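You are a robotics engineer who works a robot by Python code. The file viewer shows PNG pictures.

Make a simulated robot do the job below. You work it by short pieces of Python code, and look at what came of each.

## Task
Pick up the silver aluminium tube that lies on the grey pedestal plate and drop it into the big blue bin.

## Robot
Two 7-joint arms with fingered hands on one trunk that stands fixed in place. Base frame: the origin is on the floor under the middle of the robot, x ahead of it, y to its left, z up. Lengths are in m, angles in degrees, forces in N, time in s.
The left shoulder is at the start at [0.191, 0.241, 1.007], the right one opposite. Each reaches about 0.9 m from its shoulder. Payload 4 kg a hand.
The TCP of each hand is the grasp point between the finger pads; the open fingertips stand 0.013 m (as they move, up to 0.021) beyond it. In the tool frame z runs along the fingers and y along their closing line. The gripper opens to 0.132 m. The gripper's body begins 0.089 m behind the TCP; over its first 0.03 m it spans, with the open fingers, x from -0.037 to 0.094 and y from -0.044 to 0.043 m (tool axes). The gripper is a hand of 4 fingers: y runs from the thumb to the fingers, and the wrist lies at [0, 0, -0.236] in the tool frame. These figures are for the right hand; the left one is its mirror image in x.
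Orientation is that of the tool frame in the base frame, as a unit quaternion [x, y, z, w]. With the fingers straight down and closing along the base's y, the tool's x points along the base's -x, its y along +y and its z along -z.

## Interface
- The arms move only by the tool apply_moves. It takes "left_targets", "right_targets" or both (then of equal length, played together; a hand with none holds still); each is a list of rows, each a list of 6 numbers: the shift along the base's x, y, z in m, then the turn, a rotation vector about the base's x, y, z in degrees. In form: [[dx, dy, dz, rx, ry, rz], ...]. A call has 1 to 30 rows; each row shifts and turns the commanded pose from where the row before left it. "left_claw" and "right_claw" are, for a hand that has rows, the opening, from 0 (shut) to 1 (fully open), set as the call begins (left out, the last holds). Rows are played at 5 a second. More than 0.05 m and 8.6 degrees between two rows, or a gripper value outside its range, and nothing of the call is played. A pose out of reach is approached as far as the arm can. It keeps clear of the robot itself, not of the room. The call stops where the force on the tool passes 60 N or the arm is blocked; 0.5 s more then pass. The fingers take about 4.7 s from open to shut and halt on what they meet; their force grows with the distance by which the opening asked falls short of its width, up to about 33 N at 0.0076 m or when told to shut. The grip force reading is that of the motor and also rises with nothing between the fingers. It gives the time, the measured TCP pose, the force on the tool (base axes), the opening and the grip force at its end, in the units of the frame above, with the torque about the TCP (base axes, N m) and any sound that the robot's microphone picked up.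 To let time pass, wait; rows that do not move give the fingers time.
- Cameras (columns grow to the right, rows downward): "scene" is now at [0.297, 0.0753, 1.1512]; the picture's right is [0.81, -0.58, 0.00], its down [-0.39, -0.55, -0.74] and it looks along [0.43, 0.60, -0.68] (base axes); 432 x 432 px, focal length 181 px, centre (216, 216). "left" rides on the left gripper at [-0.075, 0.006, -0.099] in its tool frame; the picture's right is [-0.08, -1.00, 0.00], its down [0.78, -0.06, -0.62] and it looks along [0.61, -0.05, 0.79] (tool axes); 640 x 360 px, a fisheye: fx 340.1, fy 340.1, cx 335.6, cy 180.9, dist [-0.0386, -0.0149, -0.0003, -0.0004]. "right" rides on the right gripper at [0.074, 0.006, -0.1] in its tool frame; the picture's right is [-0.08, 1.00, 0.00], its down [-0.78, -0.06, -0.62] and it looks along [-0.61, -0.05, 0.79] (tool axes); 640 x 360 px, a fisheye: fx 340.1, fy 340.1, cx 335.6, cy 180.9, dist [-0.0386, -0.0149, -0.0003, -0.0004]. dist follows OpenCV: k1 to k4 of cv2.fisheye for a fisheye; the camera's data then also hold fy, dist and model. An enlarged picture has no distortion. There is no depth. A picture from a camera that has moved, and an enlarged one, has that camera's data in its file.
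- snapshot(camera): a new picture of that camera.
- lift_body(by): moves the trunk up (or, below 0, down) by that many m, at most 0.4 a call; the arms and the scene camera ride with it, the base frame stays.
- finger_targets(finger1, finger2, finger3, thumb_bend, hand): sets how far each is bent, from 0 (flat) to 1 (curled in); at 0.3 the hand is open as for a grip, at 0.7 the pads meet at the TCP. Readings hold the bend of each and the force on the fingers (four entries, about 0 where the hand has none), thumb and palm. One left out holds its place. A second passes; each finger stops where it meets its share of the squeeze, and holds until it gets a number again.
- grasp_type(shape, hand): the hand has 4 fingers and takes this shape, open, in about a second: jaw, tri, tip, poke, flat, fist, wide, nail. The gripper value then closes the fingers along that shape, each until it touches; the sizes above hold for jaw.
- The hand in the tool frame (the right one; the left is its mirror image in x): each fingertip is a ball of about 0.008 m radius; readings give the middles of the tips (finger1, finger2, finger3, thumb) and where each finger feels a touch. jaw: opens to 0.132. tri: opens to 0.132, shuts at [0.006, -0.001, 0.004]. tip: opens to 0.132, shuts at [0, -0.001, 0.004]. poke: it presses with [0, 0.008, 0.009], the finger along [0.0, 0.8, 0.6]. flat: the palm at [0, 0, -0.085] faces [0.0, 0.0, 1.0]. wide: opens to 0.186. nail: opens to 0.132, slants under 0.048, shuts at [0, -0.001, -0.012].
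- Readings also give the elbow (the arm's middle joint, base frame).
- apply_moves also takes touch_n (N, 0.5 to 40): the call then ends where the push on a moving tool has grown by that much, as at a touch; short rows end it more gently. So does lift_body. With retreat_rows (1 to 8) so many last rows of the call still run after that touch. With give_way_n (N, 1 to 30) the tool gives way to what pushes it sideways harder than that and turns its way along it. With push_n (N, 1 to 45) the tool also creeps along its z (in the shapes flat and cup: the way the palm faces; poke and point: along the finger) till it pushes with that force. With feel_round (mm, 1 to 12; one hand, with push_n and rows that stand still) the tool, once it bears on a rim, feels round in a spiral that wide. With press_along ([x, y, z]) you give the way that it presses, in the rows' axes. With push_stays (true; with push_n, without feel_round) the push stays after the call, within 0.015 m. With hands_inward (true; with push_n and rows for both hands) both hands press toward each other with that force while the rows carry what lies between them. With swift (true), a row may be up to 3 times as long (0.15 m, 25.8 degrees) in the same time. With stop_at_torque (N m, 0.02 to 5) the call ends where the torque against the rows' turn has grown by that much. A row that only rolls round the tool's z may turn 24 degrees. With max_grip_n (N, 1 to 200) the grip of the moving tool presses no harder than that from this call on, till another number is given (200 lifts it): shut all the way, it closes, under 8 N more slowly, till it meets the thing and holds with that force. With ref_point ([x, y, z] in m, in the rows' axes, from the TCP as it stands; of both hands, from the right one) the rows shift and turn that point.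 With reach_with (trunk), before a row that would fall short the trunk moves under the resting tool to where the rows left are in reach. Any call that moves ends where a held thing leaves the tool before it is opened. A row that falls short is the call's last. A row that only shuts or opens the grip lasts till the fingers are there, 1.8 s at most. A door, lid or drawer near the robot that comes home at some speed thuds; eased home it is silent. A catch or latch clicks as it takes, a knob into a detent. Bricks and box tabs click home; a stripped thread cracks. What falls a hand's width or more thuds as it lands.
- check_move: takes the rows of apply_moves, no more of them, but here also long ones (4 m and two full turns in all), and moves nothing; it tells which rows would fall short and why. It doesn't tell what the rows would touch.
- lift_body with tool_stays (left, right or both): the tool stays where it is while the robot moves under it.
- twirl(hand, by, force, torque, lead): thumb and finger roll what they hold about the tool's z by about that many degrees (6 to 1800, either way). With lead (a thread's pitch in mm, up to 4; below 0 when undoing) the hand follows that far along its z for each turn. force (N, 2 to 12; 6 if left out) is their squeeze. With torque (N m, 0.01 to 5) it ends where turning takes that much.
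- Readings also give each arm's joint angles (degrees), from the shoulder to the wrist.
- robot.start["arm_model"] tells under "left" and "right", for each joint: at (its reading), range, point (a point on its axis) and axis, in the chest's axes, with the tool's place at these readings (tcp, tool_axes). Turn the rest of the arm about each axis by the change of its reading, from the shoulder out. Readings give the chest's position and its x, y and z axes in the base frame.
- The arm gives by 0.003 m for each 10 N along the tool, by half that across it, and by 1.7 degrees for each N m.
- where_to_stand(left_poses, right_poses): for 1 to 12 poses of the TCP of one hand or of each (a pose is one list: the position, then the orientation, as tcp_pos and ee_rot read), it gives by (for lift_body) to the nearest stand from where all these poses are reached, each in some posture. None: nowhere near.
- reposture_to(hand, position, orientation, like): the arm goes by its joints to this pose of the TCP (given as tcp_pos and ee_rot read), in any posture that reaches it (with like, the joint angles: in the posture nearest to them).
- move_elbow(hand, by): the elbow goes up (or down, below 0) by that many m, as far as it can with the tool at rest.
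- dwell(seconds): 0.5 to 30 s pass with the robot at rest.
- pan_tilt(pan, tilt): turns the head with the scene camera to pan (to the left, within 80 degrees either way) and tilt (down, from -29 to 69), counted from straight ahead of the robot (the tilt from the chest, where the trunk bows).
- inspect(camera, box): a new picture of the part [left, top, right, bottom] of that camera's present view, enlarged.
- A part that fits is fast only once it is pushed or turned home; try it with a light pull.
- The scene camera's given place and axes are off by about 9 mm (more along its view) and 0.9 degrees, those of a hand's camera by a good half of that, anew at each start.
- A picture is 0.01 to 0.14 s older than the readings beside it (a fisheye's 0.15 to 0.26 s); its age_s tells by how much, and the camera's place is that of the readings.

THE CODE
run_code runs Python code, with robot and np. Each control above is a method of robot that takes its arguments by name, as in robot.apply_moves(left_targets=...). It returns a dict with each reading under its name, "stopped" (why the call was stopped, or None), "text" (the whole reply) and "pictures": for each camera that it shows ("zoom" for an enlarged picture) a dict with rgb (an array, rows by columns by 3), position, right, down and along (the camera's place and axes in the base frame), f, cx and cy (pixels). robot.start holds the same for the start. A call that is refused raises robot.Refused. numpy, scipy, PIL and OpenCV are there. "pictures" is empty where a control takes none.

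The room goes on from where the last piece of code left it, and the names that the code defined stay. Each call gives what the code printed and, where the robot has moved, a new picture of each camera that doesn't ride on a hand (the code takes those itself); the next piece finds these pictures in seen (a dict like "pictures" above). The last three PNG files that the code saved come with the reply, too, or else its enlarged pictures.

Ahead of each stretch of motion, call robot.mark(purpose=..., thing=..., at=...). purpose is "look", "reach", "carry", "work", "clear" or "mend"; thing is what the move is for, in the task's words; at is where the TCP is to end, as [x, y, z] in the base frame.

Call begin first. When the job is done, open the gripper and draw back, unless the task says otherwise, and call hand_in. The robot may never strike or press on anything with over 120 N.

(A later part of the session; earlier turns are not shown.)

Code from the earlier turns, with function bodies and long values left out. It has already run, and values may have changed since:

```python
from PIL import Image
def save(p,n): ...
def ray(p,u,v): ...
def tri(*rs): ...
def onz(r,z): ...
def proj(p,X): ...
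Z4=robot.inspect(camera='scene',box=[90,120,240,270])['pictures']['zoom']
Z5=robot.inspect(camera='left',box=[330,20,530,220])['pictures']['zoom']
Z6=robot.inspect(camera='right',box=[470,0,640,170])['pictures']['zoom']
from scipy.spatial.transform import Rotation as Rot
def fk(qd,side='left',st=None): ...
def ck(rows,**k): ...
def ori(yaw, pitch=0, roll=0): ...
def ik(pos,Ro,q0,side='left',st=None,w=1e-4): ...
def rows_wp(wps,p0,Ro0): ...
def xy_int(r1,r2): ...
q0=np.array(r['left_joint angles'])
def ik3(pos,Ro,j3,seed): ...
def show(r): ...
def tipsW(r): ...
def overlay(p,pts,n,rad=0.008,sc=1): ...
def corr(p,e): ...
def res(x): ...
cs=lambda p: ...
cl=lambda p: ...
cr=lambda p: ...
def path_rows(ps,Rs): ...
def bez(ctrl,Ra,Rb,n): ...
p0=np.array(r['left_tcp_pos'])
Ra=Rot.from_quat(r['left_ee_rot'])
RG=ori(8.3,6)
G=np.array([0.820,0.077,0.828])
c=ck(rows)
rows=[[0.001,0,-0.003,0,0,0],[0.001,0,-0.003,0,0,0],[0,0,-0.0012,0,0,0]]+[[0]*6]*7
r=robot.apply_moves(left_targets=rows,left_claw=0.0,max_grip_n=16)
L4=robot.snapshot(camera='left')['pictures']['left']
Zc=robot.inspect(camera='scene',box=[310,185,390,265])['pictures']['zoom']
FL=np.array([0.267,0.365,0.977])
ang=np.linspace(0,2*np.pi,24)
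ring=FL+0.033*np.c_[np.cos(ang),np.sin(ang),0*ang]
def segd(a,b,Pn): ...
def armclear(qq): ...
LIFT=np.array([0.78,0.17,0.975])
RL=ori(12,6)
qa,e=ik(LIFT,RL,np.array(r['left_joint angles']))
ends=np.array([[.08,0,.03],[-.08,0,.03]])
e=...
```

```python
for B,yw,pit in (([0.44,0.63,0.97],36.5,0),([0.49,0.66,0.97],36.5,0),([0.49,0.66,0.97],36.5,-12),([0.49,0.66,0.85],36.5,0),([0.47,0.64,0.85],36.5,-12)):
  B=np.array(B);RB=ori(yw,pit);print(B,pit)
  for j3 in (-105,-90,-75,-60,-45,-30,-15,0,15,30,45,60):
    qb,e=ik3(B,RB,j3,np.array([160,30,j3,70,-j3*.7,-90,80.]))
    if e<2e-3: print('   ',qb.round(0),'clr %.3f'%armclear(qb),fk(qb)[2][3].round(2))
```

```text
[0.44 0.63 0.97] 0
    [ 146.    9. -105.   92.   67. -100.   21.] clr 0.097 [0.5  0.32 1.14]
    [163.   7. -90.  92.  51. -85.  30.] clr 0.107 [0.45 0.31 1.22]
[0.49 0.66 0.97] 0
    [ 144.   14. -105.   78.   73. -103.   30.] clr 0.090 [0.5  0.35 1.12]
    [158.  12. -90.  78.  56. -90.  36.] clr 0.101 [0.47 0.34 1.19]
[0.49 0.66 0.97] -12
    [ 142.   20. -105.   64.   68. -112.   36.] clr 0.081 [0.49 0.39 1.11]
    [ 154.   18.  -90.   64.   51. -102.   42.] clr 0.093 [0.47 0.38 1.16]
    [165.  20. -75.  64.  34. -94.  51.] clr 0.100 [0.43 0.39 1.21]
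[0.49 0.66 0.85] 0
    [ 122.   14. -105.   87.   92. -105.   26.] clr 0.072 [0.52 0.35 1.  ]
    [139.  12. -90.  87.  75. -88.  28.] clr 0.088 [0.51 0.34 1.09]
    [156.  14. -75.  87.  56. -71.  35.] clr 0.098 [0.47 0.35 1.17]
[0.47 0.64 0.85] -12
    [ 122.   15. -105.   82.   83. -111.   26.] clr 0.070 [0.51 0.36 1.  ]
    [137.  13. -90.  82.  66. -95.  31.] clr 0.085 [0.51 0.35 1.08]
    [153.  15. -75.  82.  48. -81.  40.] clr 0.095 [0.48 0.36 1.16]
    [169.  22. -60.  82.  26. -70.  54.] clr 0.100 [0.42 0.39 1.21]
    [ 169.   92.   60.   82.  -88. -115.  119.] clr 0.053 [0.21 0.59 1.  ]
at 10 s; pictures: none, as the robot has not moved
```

```python
qn=np.array(r['left_joint angles'])
for LIFT,RL in ((np.array([0.80,0.10,0.965]),ori(8.3,4)),(np.array([0.795,0.12,0.99]),ori(10,5))):
 qa,e=ik(LIFT,RL,qn);print(qa.round(0),e,ck(bez([r['left_tcp_pos'],np.array(r['left_tcp_pos'])+[0,0,0.08],LIFT],Rot.from_quat(r['left_ee_rot']),RL,9)))
 for B,yw,pit in (([0.44,0.63,1.0],36.5,0),([0.46,0.65,1.04],36.5,-5),([0.46,0.65,1.08],36.5,-5)):
  B=np.array(B);RB=ori(yw,pit)
  for j3 in (-88,-95):
    qb,e=ik3(B,RB,j3,np.array([160,20,j3,80,50,-90,30.]))
    if e>2e-3: print(j3,'no');continue
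    tr=[]
    for s_ in np.linspace(0,1,9):
        p,Rm,pp=fk(qa+s_*(qb-qa));tr.append([*p[:2].round(2),(p+ends@Rm.T)[:,2].min().round(3)])
    print(B,pit,qb.round(0),'clr %.3f'%armclear(qb),pp[3].round(2),'\n     ',np.array(tr).tolist())
```

```text
[159.  -4.  30.  41. -24. -85. 120.] 8.396535401439815e-07 every row is in reach
[0.44 0.63 1.  ] 0 [169.   7. -88.  89.  45. -85.  34.] clr 0.110 [0.43 0.31 1.24] 
      [[0.8, 0.1, 0.929], [0.78, 0.18, 0.898], [0.76, 0.26, 0.868], [0.72, 0.34, 0.853], [0.67, 0.42, 0.852], [0.62, 0.49, 0.864], [0.56, 0.54, 0.888], [0.5, 0.59, 0.924], [0.44, 0.63, 0.97]]
[0.44 0.63 1.  ] 0 [162.   7. -95.  89.  53. -91.  29.] clr 0.107 [0.46 0.31 1.21] 
      [[0.8, 0.1, 0.929], [0.78, 0.18, 0.886], [0.75, 0.27, 0.848], [0.71, 0.35, 0.827], [0.66, 0.42, 0.824], [0.6, 0.49, 0.838], [0.55, 0.54, 0.867], [0.5, 0.59, 0.911], [0.44, 0.63, 0.97]]
[0.46 0.65 1.04] -5 [169.  13. -88.  70.  41. -96.  42.] clr 0.106 [0.42 0.35 1.24] 
      [[0.8, 0.1, 0.929], [0.79, 0.19, 0.913], [0.77, 0.28, 0.896], [0.73, 0.36, 0.889], [0.69, 0.44, 0.894], [0.64, 0.51, 0.908], [0.58, 0.56, 0.931], [0.52, 0.61, 0.963], [0.46, 0.65, 1.003]]
[0.46 0.65 1.04] -5 [ 163.   13.  -95.   70.   48. -101.   38.] clr 0.103 [0.44 0.35 1.22] 
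      [[0.8, 0.1, 0.929], [0.79, 0.19, 0.903], [0.76, 0.28, 0.878], [0.72, 0.37, 0.868], [0.68, 0.44, 0.871], [0.63, 0.51, 0.886], [0.57, 0.57, 0.914], [0.52, 0.61, 0.953], [0.46, 0.65, 1.003]]
-88 no
[0.46 0.65 1.08] -5 [ 168.   15.  -95.   63.   45. -105.   41.] clr 0.105 [0.42 0.36 1.23] 
      [[0.8, 0.1, 0.929], [0.79, 0.19, 0.915], [0.76, 0.29, 0.902], [0.73, 0.37, 0.901], [0.68, 0.45, 0.911], [0.63, 0.52, 0.93], [0.58, 0.57, 0.959], [0.52, 0.62, 0.997], [0.46, 0.65, 1.043]]
[163.  -2.  27.  43. -22. -85. 120.] 3.19400231915381e-06 every row is in reach
[0.44 0.63 1.  ] 0 [169.   7. -88.  89.  45. -85.  34.] clr 0.110 [0.43 0.31 1.24] 
      [[0.8, 0.12, 0.953], [0.78, 0.2, 0.922], [0.75, 0.28, 0.888], [0.71, 0.35, 0.869], [0.67, 0.43, 0.864], [0.62, 0.49, 0.873], [0.56, 0.55, 0.893], [0.5, 0.59, 0.926], [0.44, 0.63, 0.97]]
[0.44 0.63 1.  ] 0 [162.   7. -95.  89.  53. -91.  29.] clr 0.107 [0.46 0.31 1.21] 
      [[0.8, 0.12, 0.953], [0.77, 0.2, 0.909], [0.74, 0.28, 0.868], [0.7, 0.36, 0.843], [0.65, 0.43, 0.837], [0.6, 0.49, 0.847], [0.55, 0.55, 0.873], [0.49, 0.59, 0.913], [0.44, 0.63, 0.97]]
[0.46 0.65 1.04] -5 [169.  13. -88.  70.  41. -96.  42.] clr 0.106 [0.42 0.35 1.24] 
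      [[0.8, 0.12, 0.953], [0.78, 0.21, 0.936], [0.76, 0.29, 0.915], [0.72, 0.37, 0.905], [0.68, 0.45, 0.905], [0.63, 0.51, 0.916], [0.58, 0.57, 0.936], [0.52, 0.61, 0.965], [0.46, 0.65, 1.003]]
[0.46 0.65 1.04] -5 [ 163.   13.  -95.   70.   48. -101.   38.] clr 0.103 [0.44 0.35 1.22] 
      [[0.8, 0.12, 0.953], [0.78, 0.21, 0.926], [0.75, 0.3, 0.898], [0.71, 0.38, 0.884], [0.67, 0.45, 0.883], [0.62, 0.52, 0.895], [0.57, 0.57, 0.919], [0.51, 0.61, 0.955], [0.46, 0.65, 1.003]]
-88 no
[0.46 0.65 1.08] -5 [ 168.   15.  -95.   63.   45. -105.   41.] clr 0.105 [0.42 0.36 1.23] 
      [[0.8, 0.12, 0.953], [0.78, 0.21, 0.939], [0.76, 0.3, 0.922], [0.72, 0.39, 0.916], [0.68, 0.46, 0.922], [0.63, 0.52, 0.938], [0.57, 0.58, 0.964], [0.52, 0.62, 0.999], [0.46, 0.65, 1.043]]
at 10 s; pictures: scene
```

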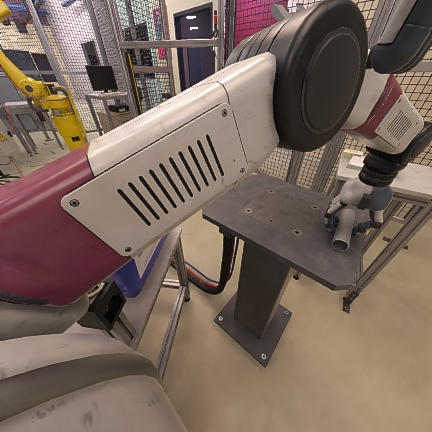

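```python
p0=np.array(r['left_tcp_pos']);LIFT=np.array([0.792,0.12,1.005]);RL=ori(10,5)
rows=bez([p0,p0+[-0.005,0,0.11],LIFT],Rot.from_quat(r['left_ee_rot']),RL,9)
c=ck(rows);print(c)
if c.startswith('every'):
    robot.mark(purpose='carry',thing='silver aluminium tube',at=LIFT.tolist())
    r=robot.apply_moves(left_targets=rows);show(r)
    L5=robot.snapshot(camera='left')['pictures']['left'];save(L5,'l.png')
    qa=np.array(r['left_joint angles'])
    for B,yw,pit,j3 in (([0.46,0.65,1.04],36.5,-5,-89),([0.46,0.66,1.05],36.5,-8,-86),([0.46,0.66,1.07],36.5,-8,-90),([0.46,0.66,1.04],36.5,-12,-82)):
        B=np.array(B);RB=ori(yw,pit)
        qb,e=ik3(B,RB,j3,np.array([160,20,j3,80,50,-90,30.]));tr=[]
        for s_ in np.linspace(0,1,9):
            p,Rm,pp=fk(qa+s_*(qb-qa));tr.append([*p.round(2),(p+ends@Rm.T)[:,2].min().round(3)])
        print(B,pit,qb.round(0),round(e,4),'clr %.3f'%armclear(qb),pp[3].round(2),'\n     ',np.array(tr).tolist())
```

```text
every row is in reach
stopped None
clock 12.0
left_tcp_pos [0.7938, 0.1192, 1.0052]
left_ee_rot [-0.085, 0.995, 0.006, 0.044]
left_ft_force [-0.5, 0.2, -1.1]
left_opening 0.0316
left_grip_force 16.2
left_finger forces [5.1, 5.2, 5.1, 0.0, 15.3, 0.1]
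left_fingertips [[-0.0232, 0.0217, 0.0051], [-0.0002, 0.0218, 0.0055], [0.0236, 0.022, 0.0052], [0.0006, -0.0245, 0.0028]]
left_joint angles [165.3, -6.6, 15.5, 41.2, -9.8, -85.8, 115.1]
left_elbow [0.4696, 0.1909, 1.2091]
right_tcp_pos [0.4602, 0.0141, 1.1632]
chest position [0.1754, 0.0013, 1.0166]
["left joints allow a turn about the tool's z of: [300.0, -60.0]", 'trunk travel left (down, up): [-0.03, 0.321]', 'head pan, tilt: [44.3, 38.1]']
[0.46 0.65 1.04] -5 [168.  13. -89.  70.  42. -97.  41.] 0.0 clr 0.105 [0.43 0.35 1.23] 
      [[0.79, 0.12, 1.0, 0.968], [0.78, 0.21, 0.99, 0.957], [0.76, 0.29, 0.98, 0.943], [0.73, 0.37, 0.97, 0.934], [0.69, 0.45, 0.98, 0.934], [0.64, 0.51, 0.99, 0.94], [0.58, 0.57, 1.0, 0.954], [0.52, 0.61, 1.02, 0.975], [0.46, 0.65, 1.04, 1.003]]
[0.46 0.66 1.05] -8 [ 170.   17.  -86.   62.   37. -101.   45.] 0.0006 clr 0.104 [0.41 0.37 1.23] 
      [[0.79, 0.12, 1.0, 0.968], [0.79, 0.21, 1.0, 0.964], [0.77, 0.3, 0.99, 0.959], [0.73, 0.38, 0.99, 0.955], [0.69, 0.46, 1.0, 0.956], [0.64, 0.52, 1.01, 0.962], [0.58, 0.58, 1.02, 0.973], [0.52, 0.63, 1.03, 0.989], [0.46, 0.66, 1.05, 1.009]]
[0.46 0.66 1.07] -8 [ 169.   18.  -90.   59.   40. -105.   45.] 0.0 clr 0.103 [0.41 0.38 1.23] 
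      [[0.79, 0.12, 1.0, 0.968], [0.79, 0.21, 1.0, 0.966], [0.77, 0.3, 1.0, 0.963], [0.73, 0.39, 1.0, 0.961], [0.69, 0.46, 1.01, 0.965], [0.64, 0.53, 1.02, 0.974], [0.58, 0.58, 1.03, 0.987], [0.52, 0.63, 1.05, 1.006], [0.46, 0.66, 1.07, 1.029]]
[0.46 0.66 1.04] -12 [ 170.   20.  -82.   59.   33. -103.   48.] 0.0009 clr 0.102 [0.41 0.39 1.23] 
      [[0.79, 0.12, 1.0, 0.968], [0.79, 0.21, 1.0, 0.966], [0.77, 0.3, 1.0, 0.963], [0.74, 0.38, 1.0, 0.959], [0.69, 0.46, 1.0, 0.959], [0.64, 0.53, 1.01, 0.962], [0.59, 0.58, 1.02, 0.969], [0.52, 0.63, 1.03, 0.98], [0.46, 0.66, 1.04, 0.994]]
at 12 s; pictures: scene, l.png
```

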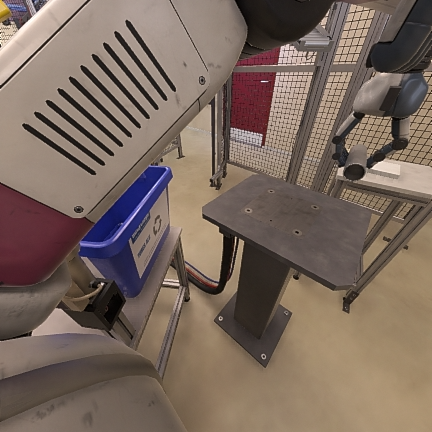

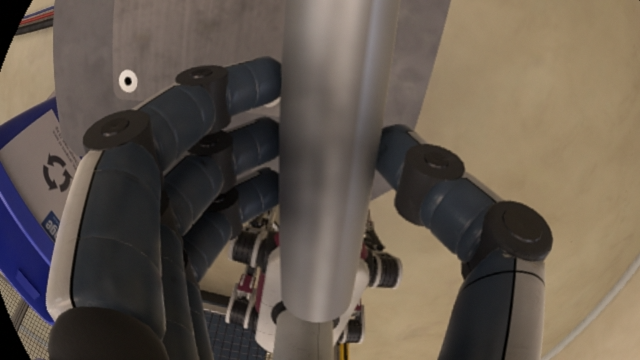

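```python
B=np.array([0.455,0.66,1.06]);RB=ori(36.5,-8)
qb,e=ik3(B,RB,-89.5,np.array([160,20,-90,60,40,-100,45.]));print(qb.round(1),e)
robot.mark(purpose='carry',thing='silver aluminium tube',at=B.tolist())
try:
    r=robot.reposture_to(hand='left',position=B.tolist(),orientation=RB.as_quat().tolist(),like=qb.tolist())
    show(r)
    L6=robot.snapshot(camera='left')['pictures']['left'];Image.fromarray(L6['rgb']).resize((1280,720),Image.LANCZOS).save('l.png')
    R6=robot.snapshot(camera='right')['pictures']['right'];Image.fromarray(R6['rgb']).resize((1280,720),Image.LANCZOS).save('r.png')
    print(armclear(np.array(r['left_joint angles'])))
except robot.Refused as ex: print('refused',ex)
```

```text
[ 169.2   17.4  -89.5   61.5   39.2 -103.1   43.6] 6.398126117118354e-09
stopped None
clock 15.2
left_tcp_pos [0.4555, 0.661, 1.0608]
left_ee_rot [-0.313, 0.947, -0.022, -0.064]
left_ft_force [0.3, 0.4, -0.8]
left_opening 0.0315
left_grip_force 16.0
left_finger forces [5.2, 5.3, 5.1, 0.0, 15.4, 0.1]
left_fingertips [[-0.0232, 0.0217, 0.0051], [-0.0002, 0.0218, 0.0055], [0.0236, 0.022, 0.0052], [0.0006, -0.0245, 0.0028]]
left_joint angles [168.8, 17.7, -90.0, 61.2, 40.0, -103.3, 43.3]
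left_elbow [0.4175, 0.3749, 1.2325]
right_tcp_pos [0.4603, 0.0142, 1.1632]
chest position [0.1752, 0.0009, 1.0169]
['trunk travel left (down, up): [-0.03, 0.321]', 'head pan, tilt: [44.2, 38.1]']
0.10331079429407153
at 15 s; pictures: scene, l.png, r.png
```

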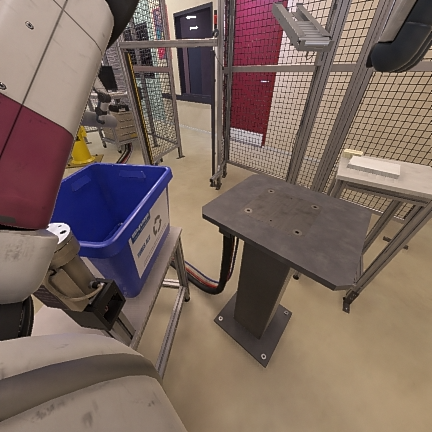

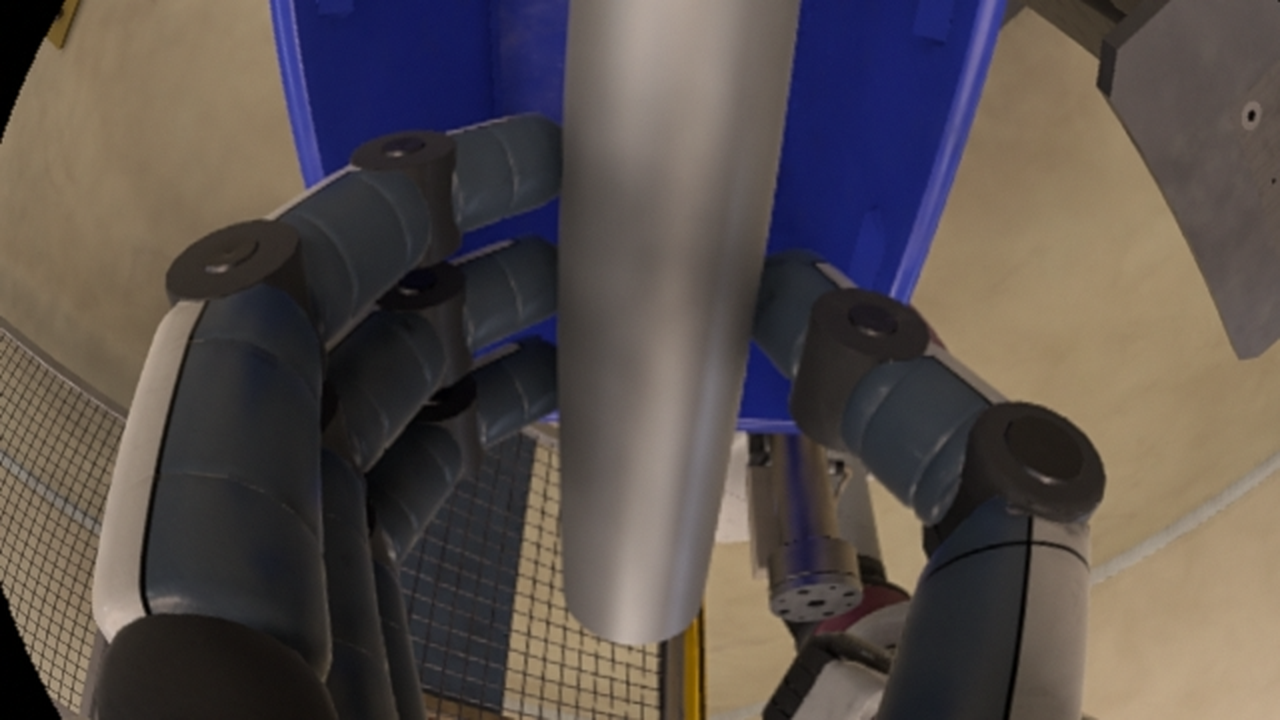

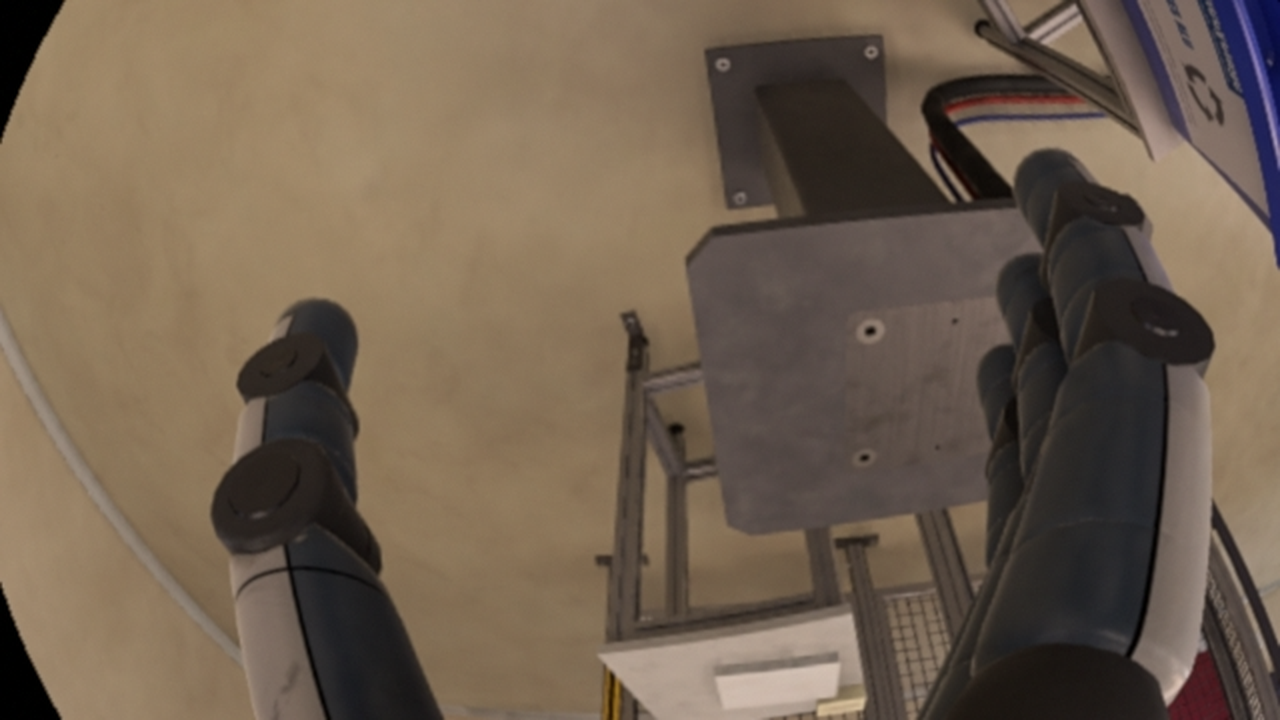

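```python
p0=np.array(r['left_tcp_pos']);Ra=Rot.from_quat(r['left_ee_rot']);D=np.array([0.405,0.63,0.83]);RD=ori(36.5,3)
rows=bez([p0,D+[0.01,0.005,0.1],D],Ra,RD,10)
qq=np.array(r['left_joint angles']);p=p0.copy();Ro=Ra;cl_=[]
for w in rows:
    p=p+w[:3];Ro=Rot.from_rotvec(np.radians(w[3:]))*Ro;qq,e=ik(p,Ro,qq);cl_.append(round(armclear(qq),3))
print(qq.round(0),cl_,tri(ray(cl(L6),408,301),ray(cl(Z5),252,533)))
c=ck(rows);print(c)
if c.startswith('every') and min(cl_)>0.09:
    robot.mark(purpose='carry',thing='silver aluminium tube',at=D.tolist())
    r=robot.apply_moves(left_targets=rows);show(r)
    print(armclear(np.array(r['left_joint angles'])))
    save(robot.snapshot(camera='left')['pictures']['left'],'l.png')
    save(robot.inspect(camera='scene',box=[10,110,190,290])['pictures']['zoom'],'a.png')
```

```text
[161.  12. -77. 108.  61. -61.  17.] [np.float64(0.104), np.float64(0.105), np.float64(0.106), np.float64(0.106), np.float64(0.107), np.float64(0.106), np.float64(0.105), np.float64(0.105), np.float64(0.104), np.float64(0.104)] (array([0.2668, 0.3655, 0.9746]), [0.0002, 0.0002])
every row is in reach
stopped None
clock 17.7
left_tcp_pos [0.4042, 0.629, 0.8291]
left_ee_rot [-0.312, 0.95, 0.01, 0.02]
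left_ft_force [0.8, 1.1, -0.9]
left_opening 0.0315
left_grip_force 16.3
left_finger forces [5.2, 5.2, 5.2, 0.1, 15.3, 0.0]
left_fingertips [[-0.0232, 0.0217, 0.0051], [-0.0002, 0.0218, 0.0055], [0.0236, 0.022, 0.0052], [0.0006, -0.0245, 0.0028]]
left_joint angles [150.8, 10.0, -83.5, 108.5, 70.2, -71.1, 12.2]
left_elbow [0.4926, 0.3319, 1.1554]
right_tcp_pos [0.4602, 0.0141, 1.1633]
chest position [0.1755, -0.0001, 1.0172]
["left joints allow a turn about the tool's z of: [190.0, -160.0]", 'trunk travel left (down, up): [-0.03, 0.321]', 'head pan, tilt: [44.3, 38.1]']
0.09963119433495227
at 18 s; pictures: scene, l.png, a.png
```

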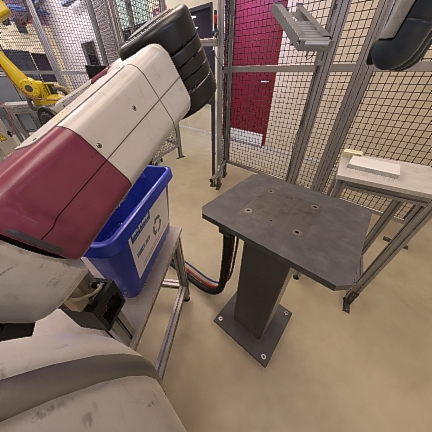

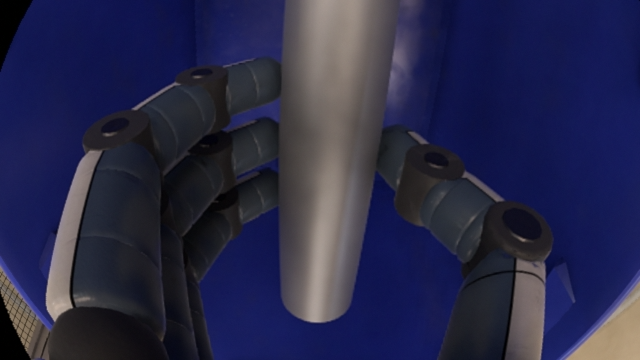

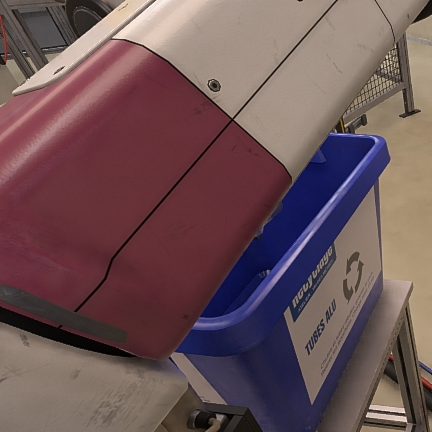

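```python
p0=np.array(r['left_tcp_pos']);Ra=Rot.from_quat(r['left_ee_rot']);UP=np.array([0.44,0.645,1.04])
rows=[[0]*6]*4+bez([p0,p0+[0,0,0.12],UP],Ra,ori(36.5,10),13)
c=ck(rows);print(c)
if c.startswith('every'):
    robot.mark(purpose='clear',thing='silver aluminium tube',at=UP.tolist())
    r=robot.apply_moves(left_targets=rows,left_claw=1.0);show(r)
    print(armclear(np.array(r['left_joint angles'])))
    L7=robot.snapshot(camera='left')['pictures']['left'];Image.fromarray(L7['rgb']).resize((1280,720),Image.LANCZOS).save('l.png')
    save(robot.inspect(camera='right',box=[470,0,640,170])['pictures']['zoom'],'a.png')
```

```text
every row is in reach
stopped None
clock 22.9
left_tcp_pos [0.4398, 0.6441, 1.0405]
left_ee_rot [-0.313, 0.946, 0.026, 0.085]
left_ft_force [0.6, 0.6, -1.1]
left_opening 0.1318
left_grip_force 0.0
left_finger forces [0.0, 0.1, 0.0, 0.1, 0.0, 0.1]
left_fingertips [[-0.0233, 0.0742, 0.005], [0.0001, 0.0746, 0.0048], [0.0226, 0.0742, 0.0055], [0.0001, -0.0754, 0.0032]]
left_joint angles [159.0, 7.4, -105.4, 89.8, 64.2, -94.9, 23.1]
left_elbow [0.4611, 0.3141, 1.2052]
right_tcp_pos [0.4598, 0.014, 1.1635]
chest position [0.1732, 0.0001, 1.0188]
["left joints allow a turn about the tool's z of: [200.0, -150.0]", 'trunk travel left (down, up): [-0.03, 0.321]', 'head pan, tilt: [44.3, 38.1]', 'heard: thud']
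0.1077143326736635
at 23 s; pictures: scene, l.png, a.png
```

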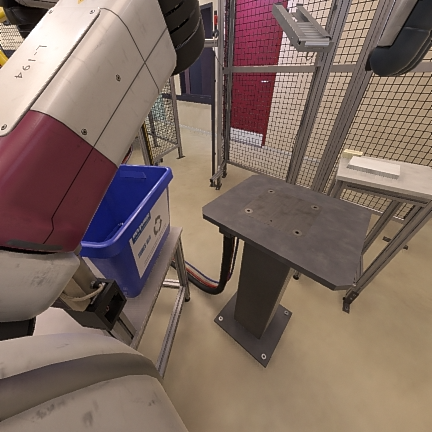

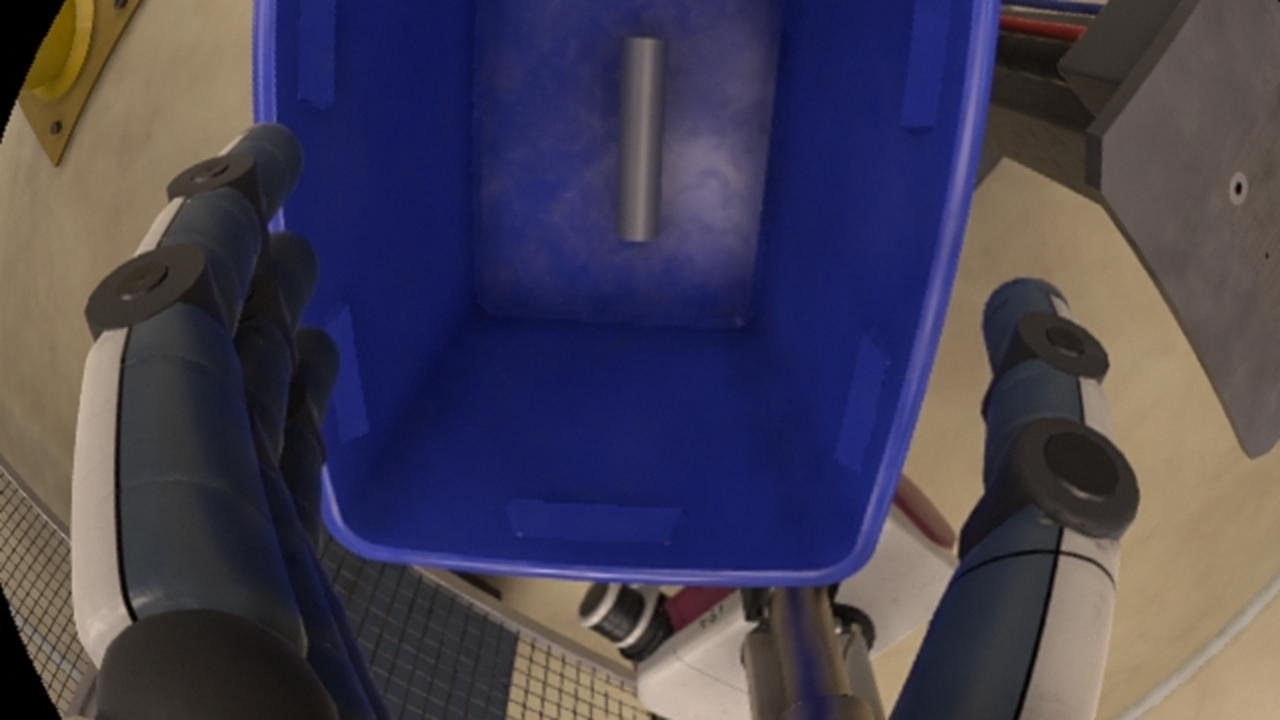

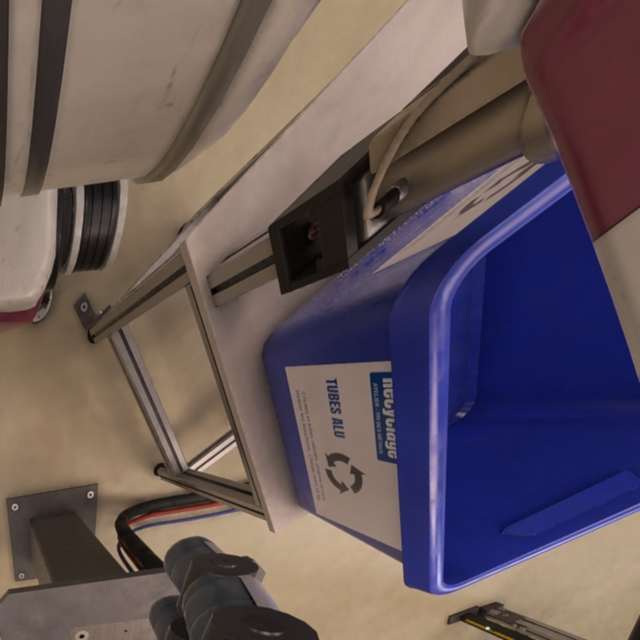

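Request:
hand_in()

```text
Handed in.
```

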